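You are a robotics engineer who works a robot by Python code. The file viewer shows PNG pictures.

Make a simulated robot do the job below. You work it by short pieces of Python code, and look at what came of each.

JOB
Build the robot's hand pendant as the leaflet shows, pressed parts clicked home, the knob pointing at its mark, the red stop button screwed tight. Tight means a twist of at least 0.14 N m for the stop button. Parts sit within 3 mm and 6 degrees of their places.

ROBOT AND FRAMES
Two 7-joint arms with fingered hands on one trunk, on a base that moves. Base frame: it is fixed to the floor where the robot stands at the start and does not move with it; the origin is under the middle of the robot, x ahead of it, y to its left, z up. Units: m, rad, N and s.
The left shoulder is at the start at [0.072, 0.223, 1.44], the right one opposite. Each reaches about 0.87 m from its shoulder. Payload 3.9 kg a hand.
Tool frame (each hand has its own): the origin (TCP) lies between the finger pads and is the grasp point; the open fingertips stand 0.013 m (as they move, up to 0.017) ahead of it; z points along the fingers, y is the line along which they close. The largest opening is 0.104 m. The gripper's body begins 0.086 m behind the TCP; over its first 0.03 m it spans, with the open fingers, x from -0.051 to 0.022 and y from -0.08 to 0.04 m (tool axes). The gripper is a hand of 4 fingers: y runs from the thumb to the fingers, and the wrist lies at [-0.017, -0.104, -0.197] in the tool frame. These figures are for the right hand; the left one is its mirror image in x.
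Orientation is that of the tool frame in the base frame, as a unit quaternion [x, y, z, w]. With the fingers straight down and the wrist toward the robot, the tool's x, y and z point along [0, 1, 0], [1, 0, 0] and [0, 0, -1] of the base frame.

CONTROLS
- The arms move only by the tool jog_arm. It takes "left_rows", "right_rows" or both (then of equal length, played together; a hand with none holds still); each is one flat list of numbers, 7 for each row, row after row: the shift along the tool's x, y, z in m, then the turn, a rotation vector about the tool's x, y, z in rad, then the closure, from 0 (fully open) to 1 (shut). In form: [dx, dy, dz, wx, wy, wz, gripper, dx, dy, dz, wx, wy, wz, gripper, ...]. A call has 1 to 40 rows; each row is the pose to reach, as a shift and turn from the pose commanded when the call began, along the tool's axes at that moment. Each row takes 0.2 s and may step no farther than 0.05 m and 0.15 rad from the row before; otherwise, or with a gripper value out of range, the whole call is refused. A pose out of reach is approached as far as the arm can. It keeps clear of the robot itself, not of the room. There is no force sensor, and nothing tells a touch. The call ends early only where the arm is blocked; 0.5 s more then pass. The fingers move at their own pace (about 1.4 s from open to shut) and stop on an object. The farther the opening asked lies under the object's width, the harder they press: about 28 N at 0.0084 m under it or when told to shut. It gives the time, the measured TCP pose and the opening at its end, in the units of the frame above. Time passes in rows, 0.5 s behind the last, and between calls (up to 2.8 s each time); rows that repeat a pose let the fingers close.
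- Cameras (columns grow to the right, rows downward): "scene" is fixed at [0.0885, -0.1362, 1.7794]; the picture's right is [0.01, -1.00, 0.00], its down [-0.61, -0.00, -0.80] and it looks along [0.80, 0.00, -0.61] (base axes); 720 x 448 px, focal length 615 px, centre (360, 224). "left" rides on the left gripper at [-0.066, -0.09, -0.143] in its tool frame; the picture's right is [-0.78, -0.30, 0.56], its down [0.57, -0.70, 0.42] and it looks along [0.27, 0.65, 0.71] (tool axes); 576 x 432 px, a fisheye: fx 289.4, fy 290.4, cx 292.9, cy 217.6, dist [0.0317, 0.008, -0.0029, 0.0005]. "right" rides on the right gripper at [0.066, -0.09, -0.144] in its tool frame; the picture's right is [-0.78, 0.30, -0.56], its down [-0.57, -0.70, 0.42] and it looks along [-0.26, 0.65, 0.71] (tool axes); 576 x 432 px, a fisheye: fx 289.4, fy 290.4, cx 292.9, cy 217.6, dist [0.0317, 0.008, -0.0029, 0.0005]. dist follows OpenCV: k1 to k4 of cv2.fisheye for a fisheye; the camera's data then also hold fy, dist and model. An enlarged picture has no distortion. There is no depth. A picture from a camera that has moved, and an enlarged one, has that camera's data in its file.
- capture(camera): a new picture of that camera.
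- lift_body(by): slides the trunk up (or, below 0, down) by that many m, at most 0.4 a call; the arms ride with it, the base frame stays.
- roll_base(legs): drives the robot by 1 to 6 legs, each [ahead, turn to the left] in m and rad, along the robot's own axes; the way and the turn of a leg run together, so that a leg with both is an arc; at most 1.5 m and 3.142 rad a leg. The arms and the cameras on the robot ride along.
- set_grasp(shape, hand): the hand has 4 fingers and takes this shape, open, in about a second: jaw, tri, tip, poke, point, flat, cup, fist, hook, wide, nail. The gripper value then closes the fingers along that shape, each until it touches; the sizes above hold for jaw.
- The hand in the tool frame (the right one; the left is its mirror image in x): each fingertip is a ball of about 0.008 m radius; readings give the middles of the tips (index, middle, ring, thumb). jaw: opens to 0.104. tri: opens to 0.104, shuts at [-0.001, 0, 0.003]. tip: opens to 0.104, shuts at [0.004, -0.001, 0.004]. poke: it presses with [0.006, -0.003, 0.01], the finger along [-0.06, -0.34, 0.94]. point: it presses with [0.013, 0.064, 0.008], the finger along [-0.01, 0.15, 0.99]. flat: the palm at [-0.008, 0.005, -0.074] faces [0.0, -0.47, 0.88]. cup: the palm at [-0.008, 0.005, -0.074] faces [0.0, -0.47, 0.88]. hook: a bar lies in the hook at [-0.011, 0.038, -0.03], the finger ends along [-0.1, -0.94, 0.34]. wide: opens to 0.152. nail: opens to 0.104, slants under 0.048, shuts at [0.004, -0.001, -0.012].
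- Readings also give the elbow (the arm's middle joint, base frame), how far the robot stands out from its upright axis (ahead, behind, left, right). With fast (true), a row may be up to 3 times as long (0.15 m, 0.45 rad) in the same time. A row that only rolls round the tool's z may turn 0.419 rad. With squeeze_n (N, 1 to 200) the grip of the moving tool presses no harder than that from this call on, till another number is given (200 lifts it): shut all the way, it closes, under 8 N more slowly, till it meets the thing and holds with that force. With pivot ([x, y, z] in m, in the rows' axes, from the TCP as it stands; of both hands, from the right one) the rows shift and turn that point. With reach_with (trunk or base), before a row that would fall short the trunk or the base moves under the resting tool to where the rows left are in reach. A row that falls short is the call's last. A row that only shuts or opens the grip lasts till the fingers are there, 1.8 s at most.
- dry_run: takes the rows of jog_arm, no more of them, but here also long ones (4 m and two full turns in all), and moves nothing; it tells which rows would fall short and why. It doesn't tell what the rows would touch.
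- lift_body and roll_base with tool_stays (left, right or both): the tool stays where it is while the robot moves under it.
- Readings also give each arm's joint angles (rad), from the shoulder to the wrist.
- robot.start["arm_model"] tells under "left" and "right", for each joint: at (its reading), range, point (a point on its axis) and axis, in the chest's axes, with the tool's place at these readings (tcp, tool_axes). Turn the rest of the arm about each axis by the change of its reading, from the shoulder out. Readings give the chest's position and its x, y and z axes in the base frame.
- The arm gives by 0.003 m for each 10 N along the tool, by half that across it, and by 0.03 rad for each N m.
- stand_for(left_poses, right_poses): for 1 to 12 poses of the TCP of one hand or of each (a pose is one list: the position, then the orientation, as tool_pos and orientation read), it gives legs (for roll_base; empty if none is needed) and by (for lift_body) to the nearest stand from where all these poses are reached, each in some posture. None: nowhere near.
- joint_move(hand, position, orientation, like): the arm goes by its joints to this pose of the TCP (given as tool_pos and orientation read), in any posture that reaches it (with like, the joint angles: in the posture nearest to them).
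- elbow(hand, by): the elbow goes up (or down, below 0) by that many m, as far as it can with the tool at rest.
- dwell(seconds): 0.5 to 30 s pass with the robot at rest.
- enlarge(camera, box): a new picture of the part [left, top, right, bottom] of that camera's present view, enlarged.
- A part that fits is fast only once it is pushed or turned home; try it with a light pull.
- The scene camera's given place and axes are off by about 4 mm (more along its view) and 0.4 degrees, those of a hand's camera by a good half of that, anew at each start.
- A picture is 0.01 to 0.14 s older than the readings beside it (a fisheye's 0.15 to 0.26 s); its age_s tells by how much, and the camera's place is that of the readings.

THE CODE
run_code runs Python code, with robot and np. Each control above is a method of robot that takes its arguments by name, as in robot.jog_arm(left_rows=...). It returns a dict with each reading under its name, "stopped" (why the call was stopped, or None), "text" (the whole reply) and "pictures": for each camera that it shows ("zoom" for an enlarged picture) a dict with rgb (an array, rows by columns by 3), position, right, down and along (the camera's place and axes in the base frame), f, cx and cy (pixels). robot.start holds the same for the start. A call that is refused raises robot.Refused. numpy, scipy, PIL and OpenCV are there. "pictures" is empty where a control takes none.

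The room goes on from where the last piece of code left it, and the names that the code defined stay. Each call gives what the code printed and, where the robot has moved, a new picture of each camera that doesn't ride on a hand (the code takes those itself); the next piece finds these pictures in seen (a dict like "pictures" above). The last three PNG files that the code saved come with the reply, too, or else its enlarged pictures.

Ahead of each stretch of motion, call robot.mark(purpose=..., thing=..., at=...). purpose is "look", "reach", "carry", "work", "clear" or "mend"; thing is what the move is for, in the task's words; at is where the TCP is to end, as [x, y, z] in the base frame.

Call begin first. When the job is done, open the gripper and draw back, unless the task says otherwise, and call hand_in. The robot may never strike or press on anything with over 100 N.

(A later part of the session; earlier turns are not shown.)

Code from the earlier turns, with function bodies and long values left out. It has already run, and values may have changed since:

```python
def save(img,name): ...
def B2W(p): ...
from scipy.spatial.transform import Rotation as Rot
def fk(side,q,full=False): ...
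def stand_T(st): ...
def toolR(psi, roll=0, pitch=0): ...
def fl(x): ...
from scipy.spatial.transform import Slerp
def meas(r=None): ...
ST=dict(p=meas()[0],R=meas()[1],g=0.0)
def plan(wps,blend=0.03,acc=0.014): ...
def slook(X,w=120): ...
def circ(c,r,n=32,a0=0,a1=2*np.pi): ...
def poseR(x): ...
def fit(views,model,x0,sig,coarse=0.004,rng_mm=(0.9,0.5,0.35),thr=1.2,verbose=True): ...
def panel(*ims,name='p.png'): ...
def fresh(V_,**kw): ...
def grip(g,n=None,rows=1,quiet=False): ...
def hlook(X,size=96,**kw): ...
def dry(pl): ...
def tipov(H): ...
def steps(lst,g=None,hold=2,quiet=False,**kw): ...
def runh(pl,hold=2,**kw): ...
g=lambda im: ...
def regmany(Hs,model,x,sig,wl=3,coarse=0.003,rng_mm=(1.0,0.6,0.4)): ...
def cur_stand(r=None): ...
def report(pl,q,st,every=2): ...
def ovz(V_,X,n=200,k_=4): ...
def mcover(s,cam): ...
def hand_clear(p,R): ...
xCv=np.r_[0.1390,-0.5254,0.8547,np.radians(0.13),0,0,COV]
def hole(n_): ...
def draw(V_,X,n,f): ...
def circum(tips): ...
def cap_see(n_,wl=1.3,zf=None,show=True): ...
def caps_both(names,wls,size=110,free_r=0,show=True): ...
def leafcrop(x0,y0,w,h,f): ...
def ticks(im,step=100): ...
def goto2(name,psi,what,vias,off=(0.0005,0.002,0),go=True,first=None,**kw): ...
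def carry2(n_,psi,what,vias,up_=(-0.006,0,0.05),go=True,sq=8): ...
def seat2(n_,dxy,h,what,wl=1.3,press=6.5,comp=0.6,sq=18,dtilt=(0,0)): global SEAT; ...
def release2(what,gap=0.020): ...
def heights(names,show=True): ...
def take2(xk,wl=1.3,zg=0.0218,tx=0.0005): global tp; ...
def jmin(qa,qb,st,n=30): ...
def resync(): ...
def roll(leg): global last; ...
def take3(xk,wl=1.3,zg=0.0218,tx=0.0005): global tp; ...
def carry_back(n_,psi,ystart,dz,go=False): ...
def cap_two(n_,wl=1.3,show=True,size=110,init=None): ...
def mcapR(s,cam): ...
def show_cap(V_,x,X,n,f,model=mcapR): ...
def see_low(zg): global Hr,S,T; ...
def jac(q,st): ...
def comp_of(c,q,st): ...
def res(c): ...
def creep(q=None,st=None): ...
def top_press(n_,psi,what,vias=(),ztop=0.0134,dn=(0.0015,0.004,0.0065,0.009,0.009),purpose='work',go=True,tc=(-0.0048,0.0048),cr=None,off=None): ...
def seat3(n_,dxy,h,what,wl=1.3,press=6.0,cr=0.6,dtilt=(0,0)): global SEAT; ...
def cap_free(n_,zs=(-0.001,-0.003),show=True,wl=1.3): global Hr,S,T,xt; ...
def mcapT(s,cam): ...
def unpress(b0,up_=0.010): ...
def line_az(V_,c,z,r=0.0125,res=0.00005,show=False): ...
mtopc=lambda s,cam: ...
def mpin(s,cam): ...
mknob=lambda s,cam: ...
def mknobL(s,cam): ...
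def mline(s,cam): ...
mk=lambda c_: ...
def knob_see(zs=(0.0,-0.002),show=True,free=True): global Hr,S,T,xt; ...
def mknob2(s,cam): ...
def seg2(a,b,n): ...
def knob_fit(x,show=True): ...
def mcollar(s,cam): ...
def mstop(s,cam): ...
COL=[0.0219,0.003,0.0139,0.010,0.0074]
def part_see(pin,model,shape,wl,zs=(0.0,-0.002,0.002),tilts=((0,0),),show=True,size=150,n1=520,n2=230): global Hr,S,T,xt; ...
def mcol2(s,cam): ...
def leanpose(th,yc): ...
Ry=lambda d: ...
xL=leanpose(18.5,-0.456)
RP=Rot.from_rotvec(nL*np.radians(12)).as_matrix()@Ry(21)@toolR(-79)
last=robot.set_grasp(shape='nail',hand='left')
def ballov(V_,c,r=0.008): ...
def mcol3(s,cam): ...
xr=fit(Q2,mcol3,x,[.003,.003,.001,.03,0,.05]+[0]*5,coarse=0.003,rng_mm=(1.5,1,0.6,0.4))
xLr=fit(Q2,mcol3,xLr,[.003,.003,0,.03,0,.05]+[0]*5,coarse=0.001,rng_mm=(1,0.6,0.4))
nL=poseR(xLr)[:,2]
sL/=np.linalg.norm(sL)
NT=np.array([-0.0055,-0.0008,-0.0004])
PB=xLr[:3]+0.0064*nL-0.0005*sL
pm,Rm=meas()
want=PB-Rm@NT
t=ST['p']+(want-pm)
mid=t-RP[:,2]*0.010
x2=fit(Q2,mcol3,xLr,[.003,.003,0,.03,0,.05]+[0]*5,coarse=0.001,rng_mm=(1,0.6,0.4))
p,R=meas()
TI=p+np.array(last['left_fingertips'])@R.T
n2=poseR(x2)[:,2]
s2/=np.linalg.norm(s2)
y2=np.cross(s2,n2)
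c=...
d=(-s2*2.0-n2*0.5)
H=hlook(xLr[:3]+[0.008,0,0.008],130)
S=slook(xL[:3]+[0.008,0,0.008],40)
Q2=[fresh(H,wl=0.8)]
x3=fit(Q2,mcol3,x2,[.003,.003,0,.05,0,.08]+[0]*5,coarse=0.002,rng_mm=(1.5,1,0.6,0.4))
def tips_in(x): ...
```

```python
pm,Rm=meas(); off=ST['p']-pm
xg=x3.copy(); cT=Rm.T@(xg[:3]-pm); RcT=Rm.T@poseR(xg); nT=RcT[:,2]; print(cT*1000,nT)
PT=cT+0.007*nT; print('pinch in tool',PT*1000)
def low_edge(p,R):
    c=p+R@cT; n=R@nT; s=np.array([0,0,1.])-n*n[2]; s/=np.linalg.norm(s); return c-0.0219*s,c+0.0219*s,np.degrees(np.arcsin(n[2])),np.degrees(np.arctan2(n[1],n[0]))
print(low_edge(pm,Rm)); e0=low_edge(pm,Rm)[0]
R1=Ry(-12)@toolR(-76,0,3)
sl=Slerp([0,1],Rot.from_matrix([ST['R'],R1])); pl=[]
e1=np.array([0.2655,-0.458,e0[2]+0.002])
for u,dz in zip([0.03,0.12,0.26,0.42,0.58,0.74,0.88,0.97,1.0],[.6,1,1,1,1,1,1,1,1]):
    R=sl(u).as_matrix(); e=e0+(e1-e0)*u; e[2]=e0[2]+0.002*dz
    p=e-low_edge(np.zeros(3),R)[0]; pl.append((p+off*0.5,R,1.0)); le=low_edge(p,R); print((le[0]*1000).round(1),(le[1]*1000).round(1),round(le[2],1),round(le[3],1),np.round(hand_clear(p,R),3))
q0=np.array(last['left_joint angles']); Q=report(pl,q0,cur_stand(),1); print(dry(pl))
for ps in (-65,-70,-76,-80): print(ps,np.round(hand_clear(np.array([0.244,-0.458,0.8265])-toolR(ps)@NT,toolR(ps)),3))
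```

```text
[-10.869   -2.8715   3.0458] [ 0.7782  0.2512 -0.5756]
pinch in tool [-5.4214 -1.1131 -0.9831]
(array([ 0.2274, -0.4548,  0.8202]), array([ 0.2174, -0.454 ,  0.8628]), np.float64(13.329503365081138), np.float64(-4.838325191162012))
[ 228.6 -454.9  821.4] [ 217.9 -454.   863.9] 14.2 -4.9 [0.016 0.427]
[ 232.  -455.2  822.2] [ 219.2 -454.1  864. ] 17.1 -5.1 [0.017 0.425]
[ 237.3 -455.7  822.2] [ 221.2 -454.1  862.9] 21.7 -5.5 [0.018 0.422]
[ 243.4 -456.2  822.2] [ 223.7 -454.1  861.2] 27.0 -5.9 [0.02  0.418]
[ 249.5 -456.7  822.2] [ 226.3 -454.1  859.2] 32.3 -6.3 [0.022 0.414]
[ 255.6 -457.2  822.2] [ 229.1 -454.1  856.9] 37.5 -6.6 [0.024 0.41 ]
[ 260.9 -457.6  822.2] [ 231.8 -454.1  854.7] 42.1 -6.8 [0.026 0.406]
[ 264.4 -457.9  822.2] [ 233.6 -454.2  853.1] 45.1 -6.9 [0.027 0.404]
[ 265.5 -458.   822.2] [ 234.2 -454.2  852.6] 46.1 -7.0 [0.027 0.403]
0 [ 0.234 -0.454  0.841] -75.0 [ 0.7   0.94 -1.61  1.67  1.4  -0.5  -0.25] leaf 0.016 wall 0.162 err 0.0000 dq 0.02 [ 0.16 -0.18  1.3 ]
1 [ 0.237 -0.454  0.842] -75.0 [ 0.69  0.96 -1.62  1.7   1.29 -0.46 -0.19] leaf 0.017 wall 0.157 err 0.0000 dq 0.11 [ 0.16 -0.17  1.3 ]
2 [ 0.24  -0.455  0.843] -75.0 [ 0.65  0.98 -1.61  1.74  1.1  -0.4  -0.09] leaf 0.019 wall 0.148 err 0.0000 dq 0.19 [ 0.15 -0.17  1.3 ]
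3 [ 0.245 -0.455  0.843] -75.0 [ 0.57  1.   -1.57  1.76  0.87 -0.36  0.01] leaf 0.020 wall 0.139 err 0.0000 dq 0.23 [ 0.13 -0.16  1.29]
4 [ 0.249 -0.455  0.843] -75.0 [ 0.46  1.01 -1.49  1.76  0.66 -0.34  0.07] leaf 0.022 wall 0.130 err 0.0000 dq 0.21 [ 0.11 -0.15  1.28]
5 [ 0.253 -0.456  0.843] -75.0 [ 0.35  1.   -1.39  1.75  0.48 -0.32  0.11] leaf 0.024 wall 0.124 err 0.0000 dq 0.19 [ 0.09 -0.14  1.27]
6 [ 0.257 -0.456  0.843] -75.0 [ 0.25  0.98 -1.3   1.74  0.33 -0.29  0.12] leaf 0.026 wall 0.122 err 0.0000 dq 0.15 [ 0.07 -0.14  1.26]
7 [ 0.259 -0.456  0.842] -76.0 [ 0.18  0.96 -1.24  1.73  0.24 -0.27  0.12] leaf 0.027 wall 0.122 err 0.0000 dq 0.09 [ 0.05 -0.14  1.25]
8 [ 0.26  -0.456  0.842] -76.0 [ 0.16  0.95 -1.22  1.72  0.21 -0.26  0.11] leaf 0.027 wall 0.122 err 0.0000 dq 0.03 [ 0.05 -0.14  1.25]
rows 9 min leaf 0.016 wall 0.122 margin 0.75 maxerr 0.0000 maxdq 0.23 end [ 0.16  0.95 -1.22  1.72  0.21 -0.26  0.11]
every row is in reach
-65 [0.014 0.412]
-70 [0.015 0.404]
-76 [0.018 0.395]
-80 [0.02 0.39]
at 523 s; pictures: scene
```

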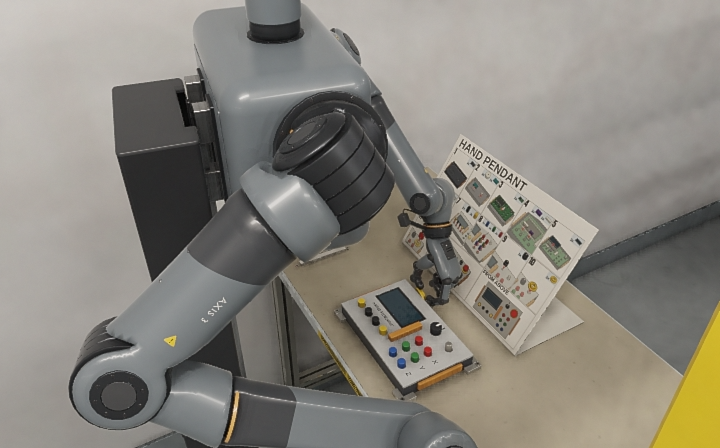

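```python
pl=[(a+[0,0,0.001],b,c) for a,b,c in pl]
robot.mark(purpose='mend',thing='yellow collar (lay it flat beside the case)',at=fl(B2W([0.249,-0.457,0.828])))
runh(pl,hold=2)
p,R=meas(); c=p+R@cT
H=hlook(c+[0.003,0,0.005],140); S=slook(c+[0.003,0,0.005],44); panel(g(H['rgb']),g(S['rgb']))
```

```text
t 525.3 stop None | meas [ 259.  -457.5  843.1] [-75.6  11.5  -0. ] | cmd [ 259.8 -456.2  843.2] [-75.7  11.6   0.1] | gap 0.0002 | elbow [ 0.045 -0.14   1.245] chest z 1.4364 
  q [0.143, 0.946, -1.203, 1.73, 0.229, -0.271, 0.089] tips [[-6.8, 2.8, -12.4], [10.9, -3.5, -54.0], [30.3, -6.4, -61.7], [-0.6, -8.3, -12.7]]
at 525 s; pictures: scene, p.png
```

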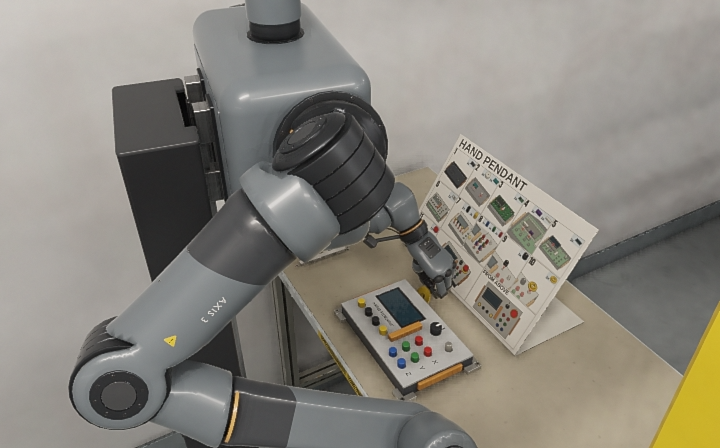

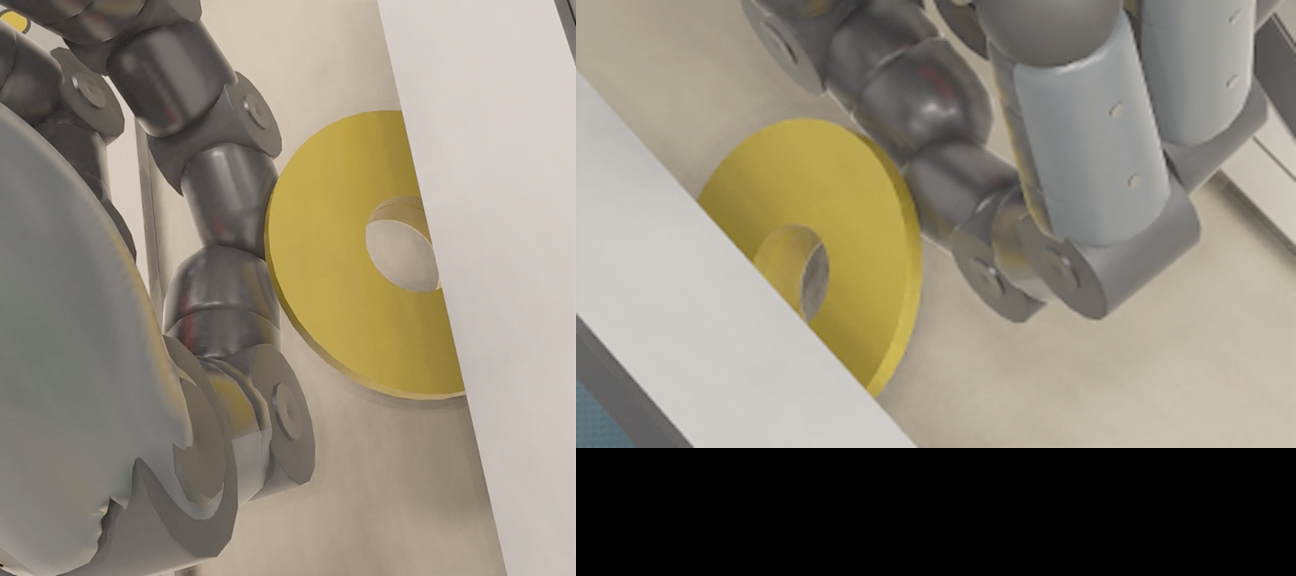

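```python
Hs=[H,hlook([0.19,-0.50,0.8547],150),hlook(hole('s4')+[0.03,0.0,0],150)]
Hr,T=regmany(Hs,mcover,xCv,(.003,.003,.002,.004,.003,.003),wl=2.5,coarse=0.003,rng_mm=(1.0,0.6,0.4,0.3))
Sr=regmany([slook([0.21,-0.47,0.85],110)],mcover,xCv,(.002,.002,0,.004,0,0),wl=2.5,coarse=0.002)[0][0]
def mcolU(s,cam):
    r1,h1,r2,h2,r3=s[:5]; az=np.arctan2(cam[1],cam[0])
    return [circ([0,0,0],r1,48),circ([0,0,h1],r1,16,az-1.2,az+1.2),circ([0,0,0],r3,24)]
Hc=hlook([0.235,-0.457,0.838],140); Sc=slook([0.235,-0.457,0.838],44)
out=[]
for ty in (115,125,135,145):
  for x_ in (0.228,0.234,0.240):
    t=np.radians(ty-90); x0=np.r_[x_,-0.455,0.821+0.0219*np.cos(t)+0.003*np.sin(t),0,0,np.radians(ty),COL]
    Q=[fresh(Hc,wl=0.8),fresh(Sc,wl=0.8)]
    try: x=fit(Q,mcolU,x0,[.005,.005,.003,.15,0,.15]+[0]*5,coarse=0.005,rng_mm=(2.5,1.5,1,0.6,0.4),verbose=False)
    except Exception as e: continue
    out.append((sum(int(q['ov'][-1][1].sum()) for q in Q),x,Q))
out.sort(key=lambda t:-t[0])
for n_,x,Q in out[:4]: print(n_,(x[:3]*1000).round(1),np.degrees(x[3:6]).round(1),[int(q['ov'][-1][1].sum()) for q in Q])
n_,xU,Q=out[0]; panel(ovz(Q[0],xU[:3],440,2),ovz(Q[1],xU[:3],440,2))
tips_in(xU); p,R=meas(); print((p+np.array(last['left_fingertips'])@R.T).round(4))
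```

```text
fit [ 137.26 -526.34  854.11] deg [-0.08 -0.04  0.23] shape [159.8  249.7   23.9   54.8   60.11 112.15   8.55   8.     3.99] ['11/340 0.05mm', '45/340 0.04mm', '84/340 0.15mm']
fit [ 138.11 -524.97  854.7 ] deg [0. 0. 0.] shape [159.8  249.7   23.9   54.8   60.11 112.15   8.55   8.     3.99] ['115/340 0.15mm']
68 [ 228.2 -453.7  840.7] [ -1.9   0.  123.7] [53, 15]
68 [ 228.2 -453.7  840.7] [ -1.9   0.  123.8] [53, 15]
65 [ 228.  -453.7  840.9] [ -2.4   0.  126.9] [45, 20]
65 [ 228.  -453.7  840.9] [ -2.4   0.  126.9] [45, 20]
0 ball [-23.7  -8.   11.8] r 25.0 nail [-14.8  -3.   18.8] r 15.1
3 ball [-26.4   4.4  13.1] r 26.8 nail [-19.    0.7  22.3] r 19.0
[[ 0.2509 -0.4625  0.8539]
 [ 0.258  -0.4541  0.8982]
 [ 0.2742 -0.4469  0.9096]
 [ 0.2539 -0.4502  0.8554]]
at 525 s; pictures: p.png
```

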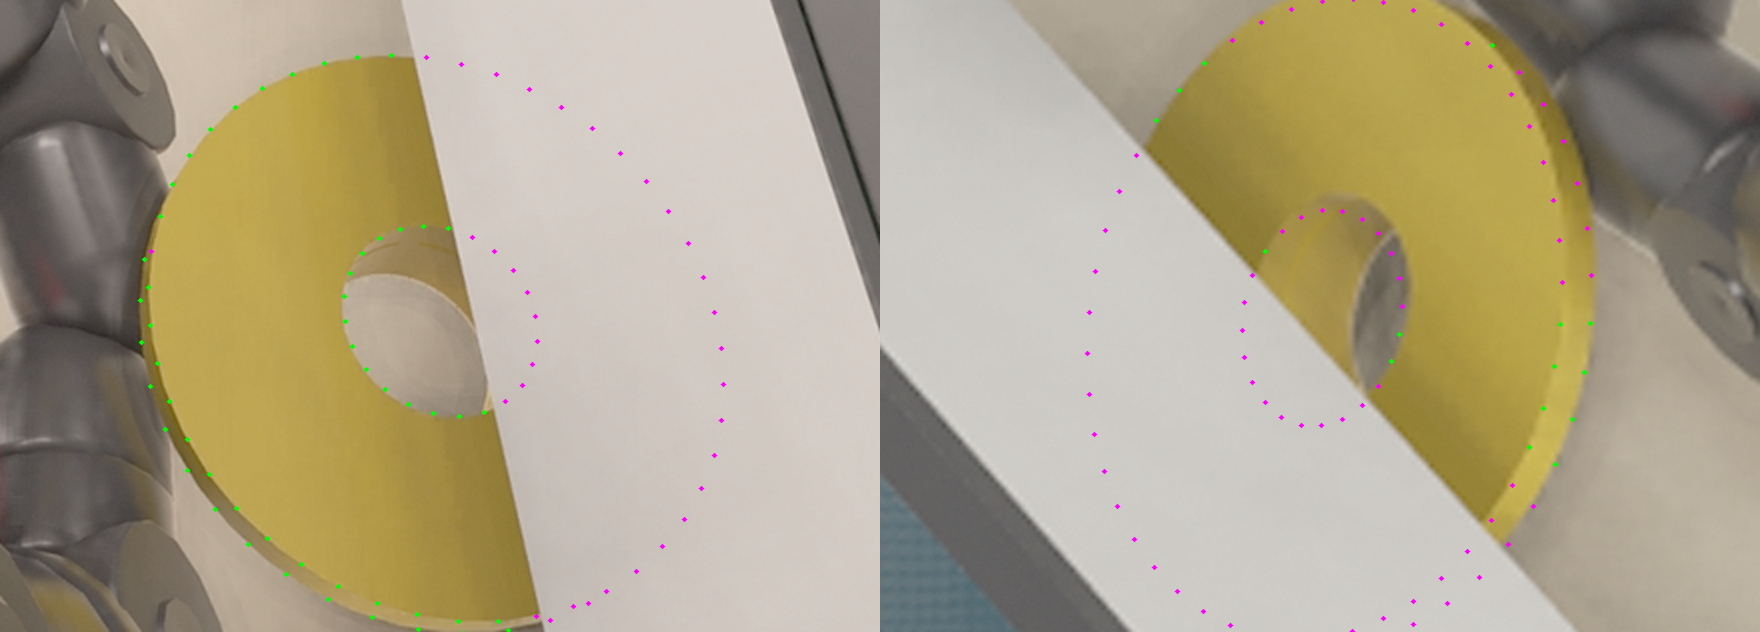

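```python
pm,Rm=meas(); off=ST['p']-pm; print(off*1000)
TT=np.array(last['left_fingertips']); Mt=(TT[0]+TT[3])/2
Mnow=pm+Rm@Mt; print(Mnow*1000)
way=[(Mnow[0]*1000,Mnow[1]*1000,Mnow[2]*1000,-12,-76,-33.7),(248.5,-455.2,857.0,-15,-73,-30),(243.0,-454.0,860.8,-21,-70,-22),(235.6,-453.5,864.6,-29,-68,-11),(228.0,-453.5,867.0,-37,-68,0),(225.0,-453.5,867.8,-42,-68,12),(222.6,-453.5,868.0,-46,-68,21)]
def colpose(al):
    a=np.radians(al); n=np.array([np.cos(a),0,np.sin(a)]); s=np.array([-np.sin(a),0,np.cos(a)])
    if al<0: c=np.array([0.2185+0.0016*(1+al/33.7),-0.4537,0.821])-0.003*n+0.0219*s
    else: c=np.array([0.2172+0.0325*np.tan(a),-0.4537,0.8213])+0.0219*s
    return c,n
def sdf_col(P,c,n):
    d=P-c; h=d@n; r=np.linalg.norm(d-h[...,None]*n,axis=-1)
    def bx(r1,h0,h1):
        a=r-r1; b=np.maximum(h0-h,h-h1); return np.hypot(np.maximum(a,0),np.maximum(b,0))+np.minimum(np.maximum(a,b),0)
    return np.minimum(bx(0.0219,0,0.003),bx(0.0139,0,0.010))
wp=[]
for x_,y_,z_,ta,ps,al in way:
    R=Ry(ta)@toolR(ps,0,3); p=np.array([x_,y_,z_])/1000-R@Mt; c,n=colpose(al); o=[]
    for i,sg in((0,-1),(3,1)):
        b=TT[i]; nl=np.array([b+[dx,sg*dy,dz] for dx in(-.0045,0,.0045) for dy,dz in((.0045,.0125),(0,.010),(-.004,.0075))]); sh=np.array([b+t_*np.array([0,-sg*0.866,-0.5]) for t_ in(0.006,0.012,0.018)])
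        o+=[sdf_col(p+R@b,c,n)-0.008,sdf_col(p+nl@R.T,c,n).min(),sdf_col(p+sh@R.T,c,n).min()-0.008]
    print(al,(p*1000).round(1),'ball/nail/shaft',(np.array(o)*1000).round(1)); wp.append((p+off*0.5,R,1.0,0.018))
pl=plan(wp[1:],blend=0.004); q0=np.array(last['left_joint angles']); Q=report(pl,q0,cur_stand(),1); print(dry(pl))
```

```text
[0.8241 1.255  0.0741]
[ 252.3894 -456.3435  854.6575]
-33.7 [ 259.  -457.5  843.1] ball/nail/shaft [1.2 6.1 2.9 3.4 6.8 2.1]
-30 [ 255.8 -456.1  845.8] ball/nail/shaft [-0.5  4.3  1.5  1.4  4.9  0.2]
-22 [ 251.5 -454.7  850.5] ball/nail/shaft [-0.9  3.5  1.2  0.6  4.3 -0.3]
-11 [ 245.4 -454.1  855.6] ball/nail/shaft [-0.6  3.2  1.7  0.6  4.1 -0.3]
0 [ 239.  -454.1  859.4] ball/nail/shaft [-0.3  2.9  2.   0.9  3.9  0. ]
12 [ 236.6 -454.1  861.2] ball/nail/shaft [-0.8  0.9  1.8  0.6  2.3  0. ]
21 [ 234.6 -454.1  862.2] ball/nail/shaft [-1.  -0.8  2.1  0.6  1.5  0.7]
0 [ 0.258 -0.456  0.844] -74.0 [ 0.08  0.92 -1.14  1.73  0.16 -0.28  0.1 ] leaf 0.031 wall 0.122 err 0.0000 dq 0.07 [ 0.03 -0.14  1.24]
1 [ 0.256 -0.455  0.846] -72.0 [-0.02  0.88 -1.05  1.73  0.06 -0.28  0.11] leaf 0.036 wall 0.125 err 0.0000 dq 0.10 [ 0.   -0.14  1.23]
2 [ 0.254 -0.455  0.848] -71.0 [-0.11  0.84 -0.97  1.73 -0.03 -0.27  0.1 ] leaf 0.041 wall 0.130 err 0.0000 dq 0.10 [-0.02 -0.15  1.22]
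3 [ 0.252 -0.454  0.851] -70.0 [-0.19  0.78 -0.89  1.73 -0.13 -0.25  0.09] leaf 0.046 wall 0.137 err 0.0000 dq 0.09 [-0.05 -0.15  1.22]
4 [ 0.25  -0.454  0.852] -70.0 [-0.27  0.72 -0.82  1.72 -0.21 -0.21  0.07] leaf 0.052 wall 0.147 err 0.0000 dq 0.09 [-0.07 -0.16  1.21]
5 [ 0.248 -0.454  0.854] -69.0 [-0.34  0.66 -0.75  1.7  -0.29 -0.17  0.04] leaf 0.057 wall 0.159 err 0.0000 dq 0.08 [-0.09 -0.18  1.2 ]
6 [ 0.245 -0.453  0.856] -69.0 [-0.4   0.59 -0.69  1.69 -0.37 -0.12  0.  ] leaf 0.063 wall 0.173 err 0.0000 dq 0.07 [-0.11 -0.19  1.2 ]
7 [ 0.243 -0.453  0.857] -70.0 [-0.46  0.52 -0.63  1.67 -0.43 -0.07 -0.05] leaf 0.068 wall 0.188 err 0.0000 dq 0.07 [-0.13 -0.21  1.2 ]
8 [ 0.241 -0.453  0.859] -70.0 [-0.51  0.45 -0.58  1.65 -0.49 -0.01 -0.1 ] leaf 0.071 wall 0.205 err 0.0000 dq 0.07 [-0.15 -0.22  1.19]
9 [ 0.239 -0.453  0.86 ] -71.0 [-0.55  0.37 -0.53  1.63 -0.53  0.06 -0.16] leaf 0.074 wall 0.223 err 0.0000 dq 0.07 [-0.17 -0.24  1.19]
10 [ 0.237 -0.453  0.861] -71.0 [-0.58  0.31 -0.48  1.61 -0.56  0.13 -0.23] leaf 0.076 wall 0.240 err 0.0000 dq 0.07 [-0.18 -0.26  1.19]
11 [ 0.236 -0.453  0.862] -72.0 [-0.61  0.24 -0.44  1.58 -0.58  0.2  -0.3 ] leaf 0.078 wall 0.257 err 0.0000 dq 0.07 [-0.19 -0.27  1.19]
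12 [ 0.235 -0.453  0.862] -72.0 [-0.62  0.21 -0.42  1.57 -0.59  0.24 -0.34] leaf 0.079 wall 0.265 err 0.0000 dq 0.04 [-0.19 -0.28  1.19]
rows 13 min leaf 0.031 wall 0.122 margin 0.53 maxerr 0.0000 maxdq 0.10 end [-0.62  0.21 -0.42  1.57 -0.59  0.24 -0.34]
every row is in reach
at 525 s; pictures: scene
```

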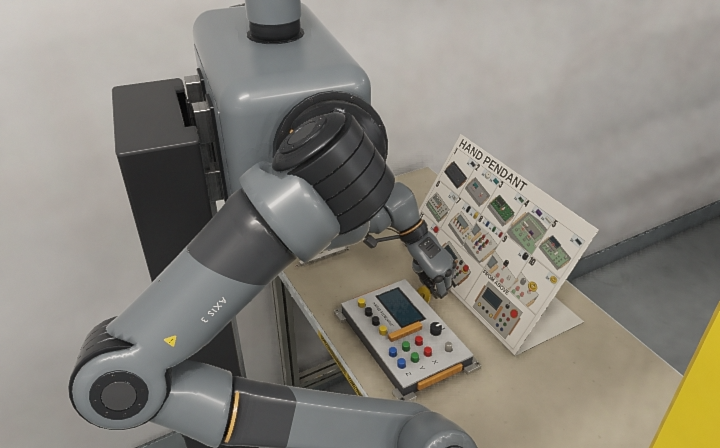

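```python
def mkway(way,verbose=True):
    wp=[]
    for x_,y_,z_,ta,ps,pi_,al in way:
        R=Ry(ta)@toolR(ps,0,pi_); p=np.array([x_,y_,z_])/1000-R@TT[0]; c,n=colpose(al); o=[]
        for i,sg in((0,-1),(3,1)):
            b=TT[i]; nl=np.array([b+[dx,sg*dy,dz] for dx in(-.0045,0,.0045) for dy,dz in((.0045,.0125),(0,.010),(-.004,.0075))]); sh=np.array([b+t_*np.array([0,-sg*0.866,-0.5]) for t_ in(0.006,0.012,0.018)])
            o+=[sdf_col(p+R@b,c,n)-0.008,sdf_col(p+nl@R.T,c,n).min(),sdf_col(p+sh@R.T,c,n).min()-0.008]
        if verbose: print(al,(p*1000).round(1),'ball/nail/shaft',(np.array(o)*1000).round(1))
        wp.append((p+off*0.5,R,1.0,0.022))
    return wp
for pf,psf in ((12,-68),(20,-68),(20,-75),(26,-75)):
    way=[(247.6,-460.5,856.4,-15,-76+(psf+76)*.2,3+(pf-3)*.2,-30),(242.6,-458.5,860.4,-21,-76+(psf+76)*.5,3+(pf-3)*.5,-22),(235.2,-457,864.4,-28,-76+(psf+76)*.8,3+(pf-3)*.8,-11),(227.6,-456.5,866.8,-35,psf,pf,0),(224.8,-456.5,867.8,-40,psf,pf,12),(222.6,-456.5,868.0,-44,psf,pf,21)]
    print(pf,psf); pl=plan(mkway(way),blend=0.004); Q=report(pl,q0,cur_stand(),0); print(Q[:,5].round(2), (stand_T(cur_stand())[0]+stand_T(cur_stand())[1]@fk('left',Q[-1],True)[2][3]).round(2))
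```

```text
12 -68
-30 [ 256.1 -455.   846.1] ball/nail/shaft [-0.3  4.3  1.5  1.9  6.   1.3]
-22 [ 251.6 -452.2  851.1] ball/nail/shaft [-0.6  3.4  1.2  1.5  5.5  1.6]
-11 [ 244.8 -450.   856.2] ball/nail/shaft [-0.7  2.2  1.4  1.6  5.3  2.4]
0 [ 237.8 -449.   859.8] ball/nail/shaft [-0.4  1.3  1.9  1.8  5.1  2.8]
12 [ 235.5 -449.   861.7] ball/nail/shaft [-0.5 -0.4  2.   1.9  3.8  3.3]
21 [ 233.7 -449.   862.7] ball/nail/shaft [-0.4 -1.7  2.3  2.4  2.9  4.3]
rows 10 min leaf 0.031 wall 0.122 margin 0.50 maxerr 0.0000 maxdq 0.14 end [-0.65  0.16 -0.4   1.61 -0.93  0.05 -0.04]
[-0.3  -0.34 -0.36 -0.37 -0.35 -0.31 -0.24 -0.13 -0.01  0.05] [-0.2  -0.3   1.19]
20 -68
-30 [ 256.  -454.7  846.2] ball/nail/shaft [-0.3  4.2  1.5  1.8  6.   1.3]
-22 [ 251.3 -451.4  851.3] ball/nail/shaft [-0.6  3.1  1.3  1.5  5.5  2. ]
-11 [ 244.1 -448.8  856.6] ball/nail/shaft [-0.7  1.4  1.6  1.7  5.4  3.2]
0 [ 236.8 -447.6  860.2] ball/nail/shaft [-0.4  0.2  2.   2.   4.6  3.9]
12 [ 234.5 -447.6  862. ] ball/nail/shaft [-0.5 -1.4  2.   2.3  3.4  4.4]
21 [ 232.7 -447.6  862.9] ball/nail/shaft [-0.4 -1.5  2.3  3.   3.2  5.5]
rows 11 min leaf 0.030 wall 0.122 margin 0.63 maxerr 0.0000 maxdq 0.21 end [-0.52  0.41 -0.61  1.63 -1.2  -0.3   0.51]
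[-0.31 -0.38 -0.44 -0.48 -0.51 -0.54 -0.53 -0.5  -0.43 -0.34 -0.3 ] [-0.16 -0.23  1.19]
20 -75
-30 [ 256.1 -454.8  846.2] ball/nail/shaft [-0.3  4.2  1.4  2.1  6.3  1.7]
-22 [ 251.7 -451.7  851.5] ball/nail/shaft [-0.6  3.2  1.   2.2  6.3  2.8]
-11 [ 244.8 -449.2  857. ] ball/nail/shaft [-0.7  1.8  1.1  2.8  6.3  4.3]
0 [ 237.7 -448.1  860.8] ball/nail/shaft [-0.4  0.9  1.4  3.3  5.9  5.2]
12 [ 235.3 -448.1  862.7] ball/nail/shaft [-0.5 -0.6  1.4  3.6  4.7  5.7]
21 [ 233.5 -448.1  863.6] ball/nail/shaft [-0.4 -0.9  1.7  4.2  4.3  6.7]
rows 10 min leaf 0.031 wall 0.122 margin 0.72 maxerr 0.0000 maxdq 0.20 end [-0.43  0.53 -0.74  1.65 -1.07 -0.4   0.42]
[-0.32 -0.4  -0.46 -0.51 -0.54 -0.56 -0.56 -0.5  -0.44 -0.4 ] [-0.13 -0.2   1.19]
26 -75
-30 [ 256.  -454.6  846.3] ball/nail/shaft [-0.3  4.1  1.4  2.1  6.2  1.8]
-22 [ 251.4 -451.2  851.7] ball/nail/shaft [-0.6  3.   1.1  2.2  6.4  3.1]
-11 [ 244.3 -448.4  857.3] ball/nail/shaft [-0.7  1.2  1.2  2.9  6.2  4.8]
0 [ 237.  -447.1  861.3] ball/nail/shaft [-0.4  0.1  1.5  3.6  6.   5.9]
12 [ 234.6 -447.1  863.1] ball/nail/shaft [-0.5 -0.7  1.4  3.9  5.   6.5]
21 [ 232.7 -447.1  864. ] ball/nail/shaft [-0.4 -0.1  1.6  4.6  5.   7.5]
rows 11 min leaf 0.030 wall 0.122 margin 0.72 maxerr 0.0000 maxdq 0.15 end [-0.28  0.64 -0.95  1.68 -0.92 -0.68  0.47]
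[-0.33 -0.41 -0.49 -0.56 -0.62 -0.68 -0.72 -0.74 -0.72 -0.69 -0.68] [-0.08 -0.18  1.2 ]
at 525 s; pictures: none, as the robot has not moved
```

```python
pf,psf=22,-71
way=[(247.6,-460.0,856.4,-15,-75,7,-30),(242.4,-457.2,860.6,-21,-73.5,12.5,-22),(235.0,-455,864.8,-28,-72,18,-11),(227.2,-454,867.4,-35,psf,pf,0),(224.4,-454,868.2,-40,psf,pf,12),(222.3,-454,868.4,-44,psf,pf,21)]
wp=mkway(way); wp=[(a,b,c,0.018) for a,b,c,d in wp]
pl=plan(wp[:4],blend=0.004); Q=report(pl,q0,cur_stand(),0); d=dry(pl); print(d); assert d.startswith('every')
robot.mark(purpose='mend',thing='yellow collar (push its top back against the cover edge)',at=fl(B2W(wp[-1][0])))
runh(pl,hold=2)
c=np.array([0.223,-0.454,0.85]); H=hlook(c,150); S=slook(c,44); panel(g(H['rgb']),g(S['rgb']))
p,R=meas(); print(((p+np.array(last['left_fingertips'])@R.T)*1000).round(1))
```

```text
-30 [ 256.  -454.1  846.3] ball/nail/shaft [-0.3  4.1  1.3  2.   6.2  1.7]
-22 [ 251.2 -450.1  851.6] ball/nail/shaft [-0.9  2.8  0.8  1.9  6.3  2.9]
-11 [ 244.1 -446.7  857.2] ball/nail/shaft [-0.9  1.1  1.   2.8  6.2  4.8]
0 [ 236.5 -444.9  861.2] ball/nail/shaft [-0.6 -0.2  1.4  3.5  6.2  6.1]
12 [ 234.2 -444.9  862.8] ball/nail/shaft [-0.7 -0.4  1.4  3.7  5.2  6.5]
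21 [ 232.5 -444.9  863.7] ball/nail/shaft [-0.5  0.3  1.8  4.5  5.3  7.6]
rows 10 min leaf 0.030 wall 0.122 margin 0.73 maxerr 0.0000 maxdq 0.11 end [-0.29  0.65 -0.88  1.75 -0.61 -0.6   0.27]
every row is in reach
t 527.9 stop None | meas [ 238.4 -444.9  862.1] [-62.3  33.3   7.7] | cmd [ 236.9 -444.3  861.2] [-62.2  33.2   7.7] | gap 0.0002 | elbow [-0.082 -0.183  1.196] chest z 1.4364 
  q [-0.29, 0.646, -0.885, 1.751, -0.62, -0.604, 0.278] tips [[-6.8, 2.8, -12.4], [11.0, -2.0, -56.3], [31.4, -4.6, -63.0], [-0.6, -8.3, -12.7]]
[[ 229.1 -454.   868.3]
 [ 221.6 -459.6  915. ]
 [ 233.3 -453.1  932. ]
 [ 228.6 -442.4  873.4]]
at 528 s; pictures: scene, p.png
```

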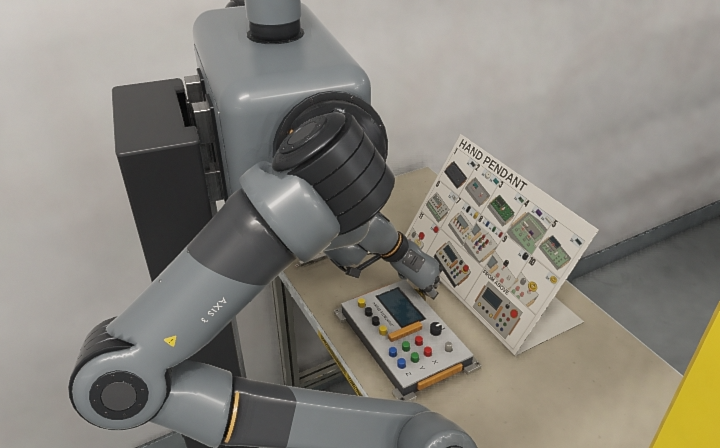

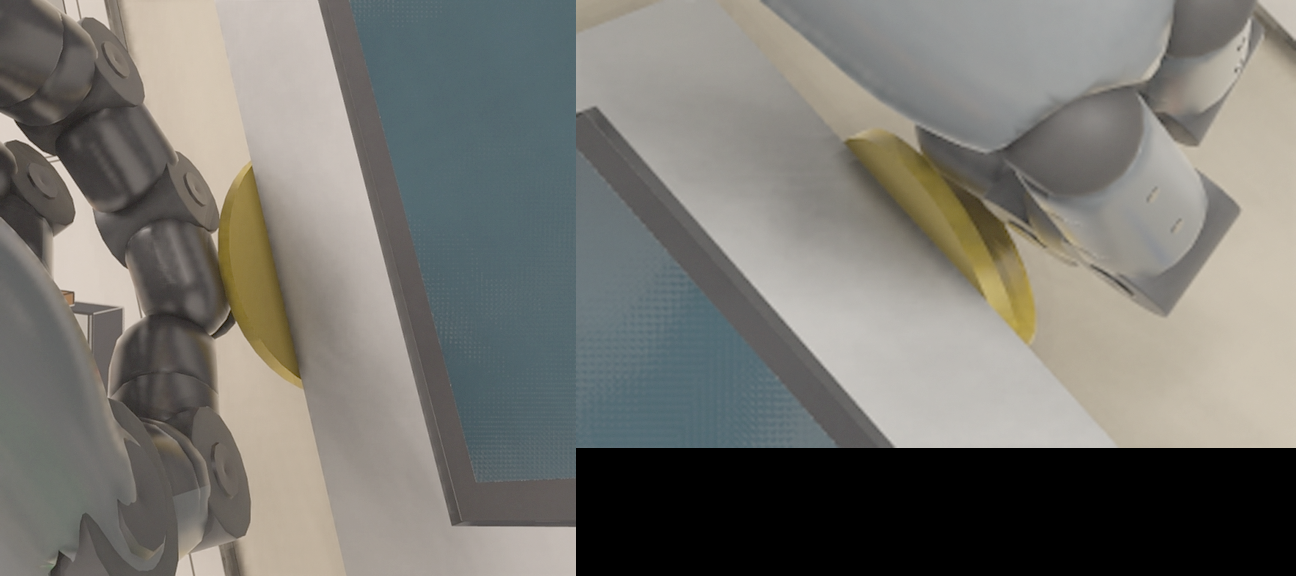

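```python
def mcolT(s,cam):
    r1,h1,r2,h2,r3=s[:5]
    return [circ([0,0,0],r1,24,np.pi-0.95,np.pi+0.95),circ([0,0,h1],r1,24,np.pi-0.95,np.pi+0.95),circ([0,0,h2],r2,14,np.pi,np.pi+1.2)]
def lean_see(x0s,show=True):
    c=np.array([0.222,-0.454,0.85]); H=hlook(c,130)
    Hs=[H,hlook([0.17,-0.50,0.8547],170),hlook([0.17,-0.43,0.8547],170)]
    Hr,T=regmany(Hs,mcover,xCv,(.003,.003,.002,.004,.003,.003),wl=2.5,coarse=0.003,rng_mm=(1.0,0.6,0.4,0.3))
    Sr=regmany([slook([0.20,-0.47,0.85],110)],mcover,xCv,(.002,.002,0,.004,0,0),wl=2.5,coarse=0.002)[0][0]
    out=[]
    for x0 in x0s:
        Q=[fresh(Hr[0],wl=0.8),fresh(Sr,wl=0.8)]
        x=fit(Q,mcolT,x0,[.003,.004,.0015,.08,0,.1]+[0]*5,coarse=0.003,rng_mm=(1.5,1,0.6,0.4),verbose=False)
        out.append((sum(int(q['ov'][-1][1].sum()) for q in Q),x,Q))
    out.sort(key=lambda t:-t[0])
    for n_,x,Q in out[:3]: print(n_,(x[:3]*1000).round(1),'yaw %.1f lean %.1f'%(np.degrees(x[3]),90-np.degrees(x[5])),[int(q['ov'][-1][1].sum()) for q in Q])
    n_,x,Q=out[0]
    if show: panel(ovz(Q[0],x[:3]+[0,0,0.012],440,2),ovz(Q[1],x[:3]+[0,0,0.012],170,5))
    p,R=meas(); b=T(np.r_[p+R@np.array(last['left_fingertips'][0]),0,0,0])[:3]; print('index ball (map)',(b*1000).round(1),'in collar',((b-x[:3])@poseR(x)*1000).round(1))
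    return x
x=lean_see([leanpose(a,y_) for a in(-4,0,5) for y_ in(-0.454,-0.458)])
```

```text
fit [ 138.68 -525.18  853.83] deg [-0.07 -0.03  0.05] shape [159.8  249.7   23.9   54.8   60.11 112.15   8.55   8.     3.99] ['23/340 0.05mm', '51/340 0.03mm', '54/340 0.06mm']
fit [ 138.1  -524.93  854.7 ] deg [-0.01  0.    0.  ] shape [159.8  249.7   23.9   54.8   60.11 112.15   8.55   8.     3.99] ['128/340 0.15mm']
96 [ 219.  -453.9  842.1] yaw -0.2 lean 5.9 [40, 56]
79 [ 216.2 -457.5  845.8] yaw -0.0 lean 4.5 [22, 57]
79 [ 216.8 -456.9  845.5] yaw -0.5 lean 5.6 [22, 57]
index ball (map) [ 228.4 -453.2  869.3] in collar [-26.1   0.7  12.1]
at 528 s; pictures: p.png
```

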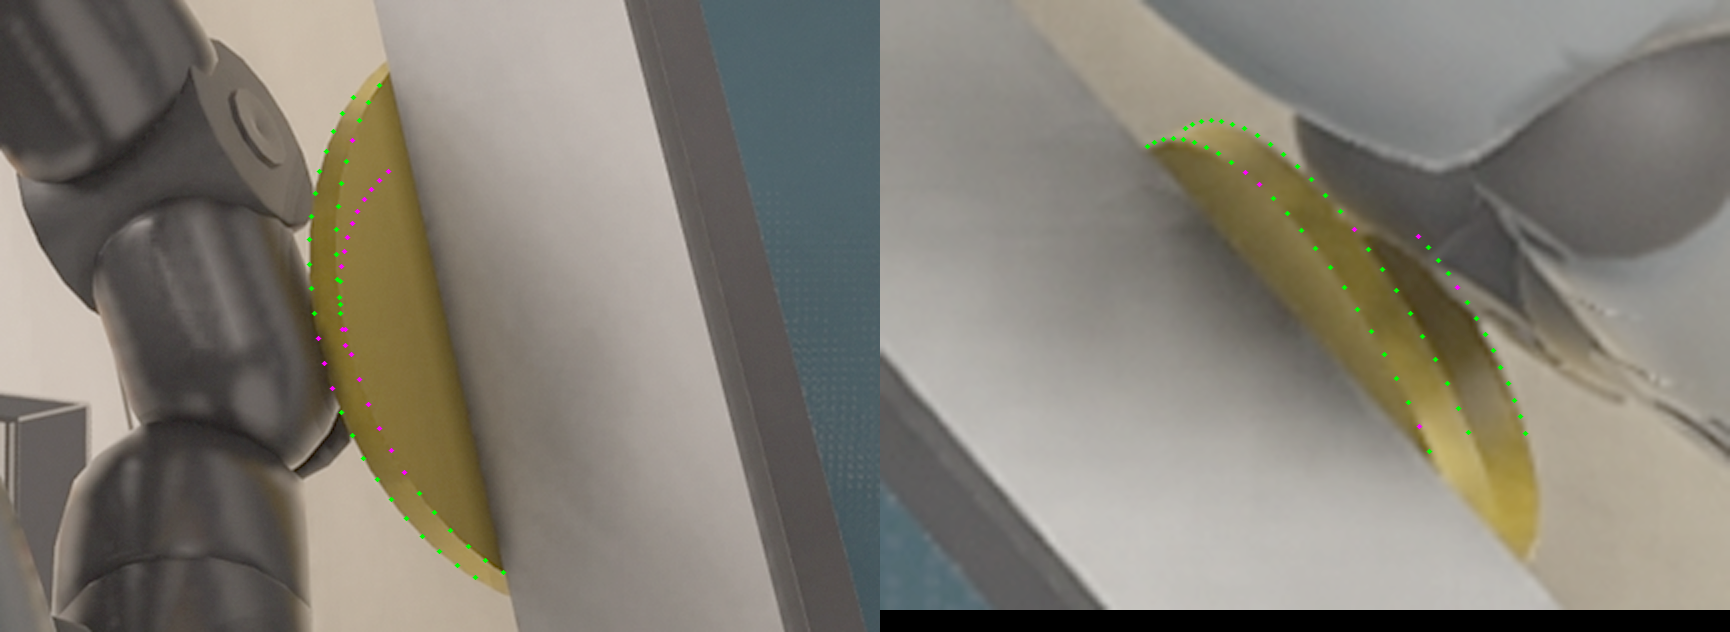

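```python
def about_pl(ptool,shifts,tilts,g=None):
    p,R=ST['p'],ST['R']; c=p+R@ptool; out=[]
    for d,a in zip(shifts,tilts):
        Rn=Ry(a)@R; out.append((c+np.array(d)/1000-Rn@ptool,Rn,ST['g'] if g is None else g))
    return out
pl=about_pl(TT[0],[[-1.2,0,0],[-2.6,0,0],[-4,0,-0.2],[-5.2,0,-0.4]],[-2,-4,-6,-7])
runh(pl,hold=2)
x=lean_see([leanpose(a,-0.454)-np.r_[0,0,0.002,np.zeros(8)] for a in(10,15,20,25,30)])
```

```text
t 529.2 stop None | meas [ 232.6 -446.   861.4] [-61.5  39.5   4.2] | cmd [ 232.4 -444.3  862. ] [-61.6  39.4   4.4] | gap 0.0002 | elbow [-0.117 -0.198  1.193] chest z 1.4364 
  q [-0.398, 0.56, -0.791, 1.672, -0.979, -0.487, 0.456] tips [[-6.8, 2.8, -12.4], [11.0, -2.0, -56.3], [31.4, -4.6, -63.0], [-0.6, -8.3, -12.7]]
fit [ 137.83 -525.41  853.22] deg [-0.02 -0.17  0.17] shape [159.8  249.7   23.9   54.8   60.11 112.15   8.55   8.     3.99] ['20/340 0.01mm', '51/340 0.05mm', '31/340 0.07mm']
fit [ 138.11 -524.89  854.7 ] deg [-0.01  0.    0.  ] shape [159.8  249.7   23.9   54.8   60.11 112.15   8.55   8.     3.99] ['121/340 0.16mm']
31 [ 225.3 -456.5  840.5] yaw 2.4 lean 29.9 [13, 18]
31 [ 225.4 -456.5  840.5] yaw 2.4 lean 30.1 [13, 18]
25 [ 215.8 -454.6  842.6] yaw 11.9 lean 12.9 [11, 14]
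index ball (map) [ 222.7 -454.2  868.4] in collar [-25.4   2.4  11.7]
at 529 s; pictures: scene, p.png
```

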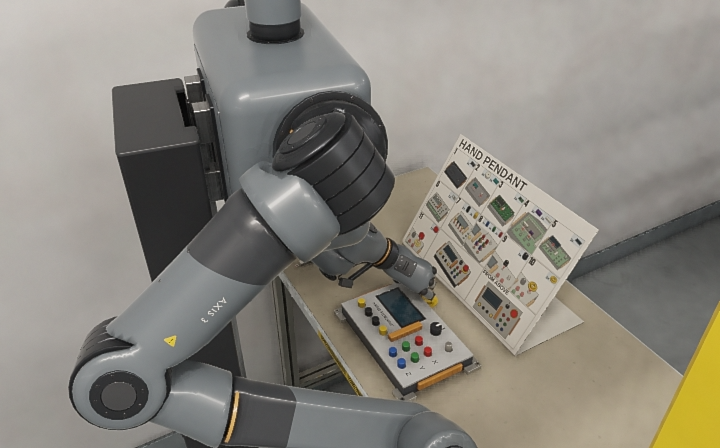

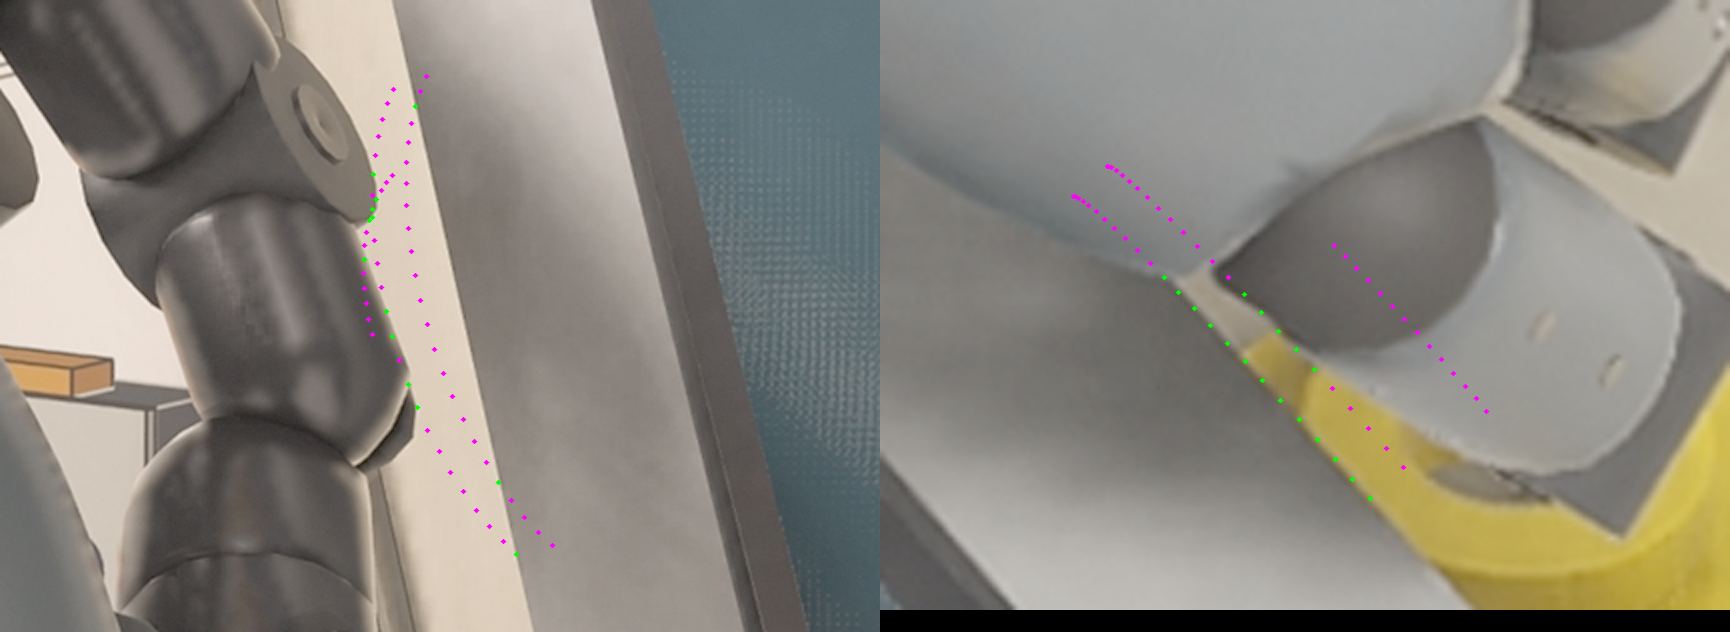

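```python
c=np.array([0.245,-0.455,0.826]); S=slook(c,44); save(g(S['rgb']),'a.png')
Sr=regmany([slook([0.215,-0.47,0.84],110)],mcover,xCv,(.002,.002,0,.004,0,0),wl=2.5,coarse=0.002)[0][0]
out=[]
for x_ in (0.240,0.245,0.250,0.255):
  for y_ in (-0.45,-0.456,-0.462):
    Q=[fresh(Sr,wl=0.8)]; x=fit(Q,mcollar,np.r_[x_,y_,0.8205,0,0,0,COL],[.004,.004,0,0,0.05,0.05]+[0]*5,coarse=0.003,rng_mm=(1.5,1,0.6,0.4),verbose=False); out.append((int(Q[0]['ov'][-1][1].sum()),x,Q))
out.sort(key=lambda t:-t[0])
for n_,x,Q in out[:3]: print(n_,(x[:3]*1000).round(1),np.degrees(x[3:6]).round(1))
n_,xF,Q=out[0]; panel(ovz(Q[0],xF[:3]+[0,0,0.004],180,5))
```

```text
fit [ 137.98 -524.94  854.7 ] deg [-0.04  0.    0.  ] shape [159.8  249.7   23.9   54.8   60.11 112.15   8.55   8.     3.99] ['117/340 0.16mm']
50 [ 244.5 -453.9  820.5] [0.  0.1 0.1]
49 [ 244.5 -453.8  820.5] [0.  0.3 0. ]
49 [ 244.6 -453.8  820.5] [0.  0.4 0. ]
at 529 s; pictures: a.png, p.png
```

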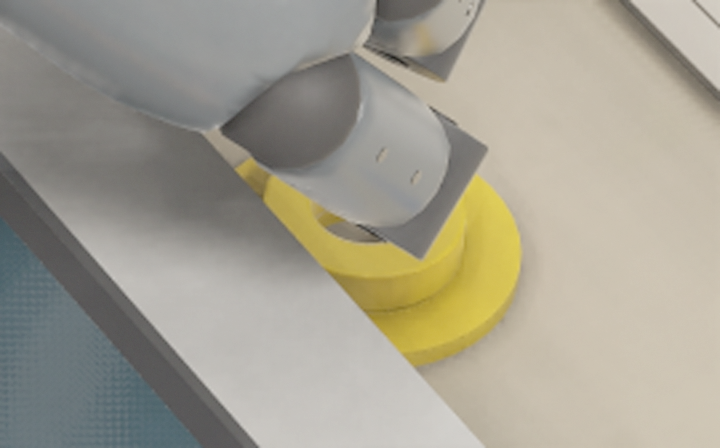

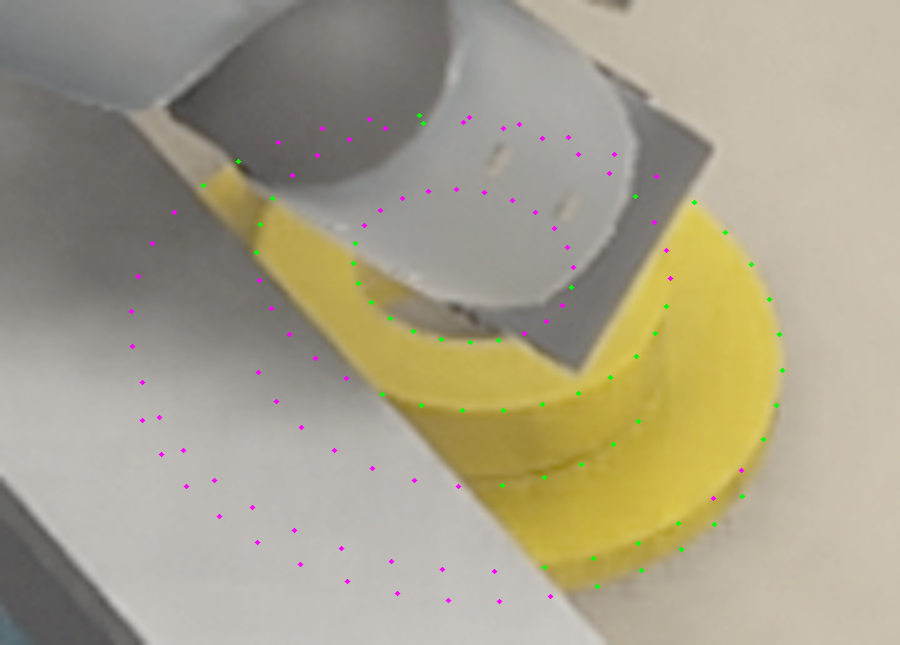

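```python
RN=toolR(-79); NTr=np.array([-0.0052,-0.001,0]); pN=np.r_[0.2440,-0.4548,0.8225]-RN@NTr
p=ST['p']
pl=plan([(np.array([0.243,-0.450,0.866]),Ry(-22)@toolR(-75,0,12),0.8,0.025),(pN+[0,0,0.022],RN,0.555,0.025)],blend=0.02)
q0=np.array(last['left_joint angles']); Q=report(pl,q0,cur_stand(),1); d=dry(pl); print(d)
def case_d(P):
    a=np.maximum(np.abs(P[...,0]-0.138)-0.080,0); b=np.maximum(np.abs(P[...,1]+0.5246)-0.125,0); c=np.maximum(P[...,2]-0.854,0); return np.sqrt(a*a+b*b+c*c)
FP=np.array([[-.010,.031,-.010,.013],[0,-.033,-.011,.013],[-.011,.046,-.02,.011],[0,-.05,-.022,.012],[0,-.058,-.045,.013]])
print([(round(float((case_d(a+FP[:,:3]@b.T)-FP[:,3]).min())*1000)) for a,b,c in pl], ((case_d(pN+FP[:,:3]@RN.T)-FP[:,3])*1000).round(), hand_clear(pN,RN))
```

```text
0 [ 0.233 -0.445  0.862] -63.0 [-0.37  0.59 -0.81  1.7  -0.87 -0.49  0.4 ] leaf 0.071 wall 0.174 err 0.0000 dq 0.11 [-0.11 -0.19  1.2 ]
1 [ 0.235 -0.446  0.863] -64.0 [-0.32  0.65 -0.85  1.74 -0.7  -0.51  0.32] leaf 0.070 wall 0.161 err 0.0000 dq 0.17 [-0.09 -0.18  1.2 ]
2 [ 0.238 -0.447  0.864] -66.0 [-0.26  0.72 -0.9   1.78 -0.53 -0.52  0.26] leaf 0.067 wall 0.148 err 0.0000 dq 0.17 [-0.07 -0.16  1.21]
3 [ 0.24  -0.448  0.865] -69.0 [-0.19  0.79 -0.96  1.81 -0.38 -0.52  0.22] leaf 0.063 wall 0.136 err 0.0000 dq 0.16 [-0.05 -0.15  1.22]
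4 [ 0.242 -0.449  0.865] -71.0 [-0.12  0.85 -1.01  1.83 -0.22 -0.51  0.19] leaf 0.059 wall 0.126 err 0.0000 dq 0.15 [-0.03 -0.14  1.23]
5 [ 0.243 -0.45   0.864] -72.0 [-0.04  0.9  -1.06  1.84 -0.08 -0.48  0.16] leaf 0.055 wall 0.120 err 0.0000 dq 0.14 [-0.   -0.14  1.24]
6 [ 0.245 -0.451  0.861] -74.0 [ 0.03  0.94 -1.12  1.84  0.05 -0.44  0.14] leaf 0.050 wall 0.116 err 0.0000 dq 0.13 [ 0.02 -0.13  1.25]
7 [ 0.246 -0.452  0.857] -75.0 [ 0.12  0.98 -1.19  1.83  0.19 -0.39  0.11] leaf 0.045 wall 0.114 err 0.0000 dq 0.14 [ 0.04 -0.13  1.25]
8 [ 0.247 -0.453  0.853] -76.0 [ 0.22  1.01 -1.28  1.81  0.34 -0.33  0.08] leaf 0.040 wall 0.114 err 0.0000 dq 0.15 [ 0.06 -0.13  1.27]
9 [ 0.248 -0.454  0.849] -78.0 [ 0.34  1.03 -1.39  1.78  0.51 -0.26  0.03] leaf 0.035 wall 0.117 err 0.0000 dq 0.16 [ 0.08 -0.13  1.28]
10 [ 0.249 -0.454  0.846] -79.0 [ 0.46  1.04 -1.52  1.76  0.67 -0.18 -0.01] leaf 0.030 wall 0.123 err 0.0000 dq 0.16 [ 0.11 -0.14  1.29]
11 [ 0.249 -0.455  0.844] -79.0 [ 0.53  1.04 -1.59  1.74  0.74 -0.14 -0.03] leaf 0.028 wall 0.127 err 0.0000 dq 0.07 [ 0.12 -0.14  1.3 ]
rows 12 min leaf 0.028 wall 0.114 margin 0.67 maxerr 0.0000 maxdq 0.17 end [ 0.53  1.04 -1.59  1.74  0.74 -0.14 -0.03]
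every row is in reach
[6, 7, 9, 11, 13, 13, 12, 10, 10, 10, 11, 12] [14. 12. 18. 10. 11.] (np.float64(0.017503557053899707), np.float64(0.3883508340336009))
at 529 s; pictures: scene
```

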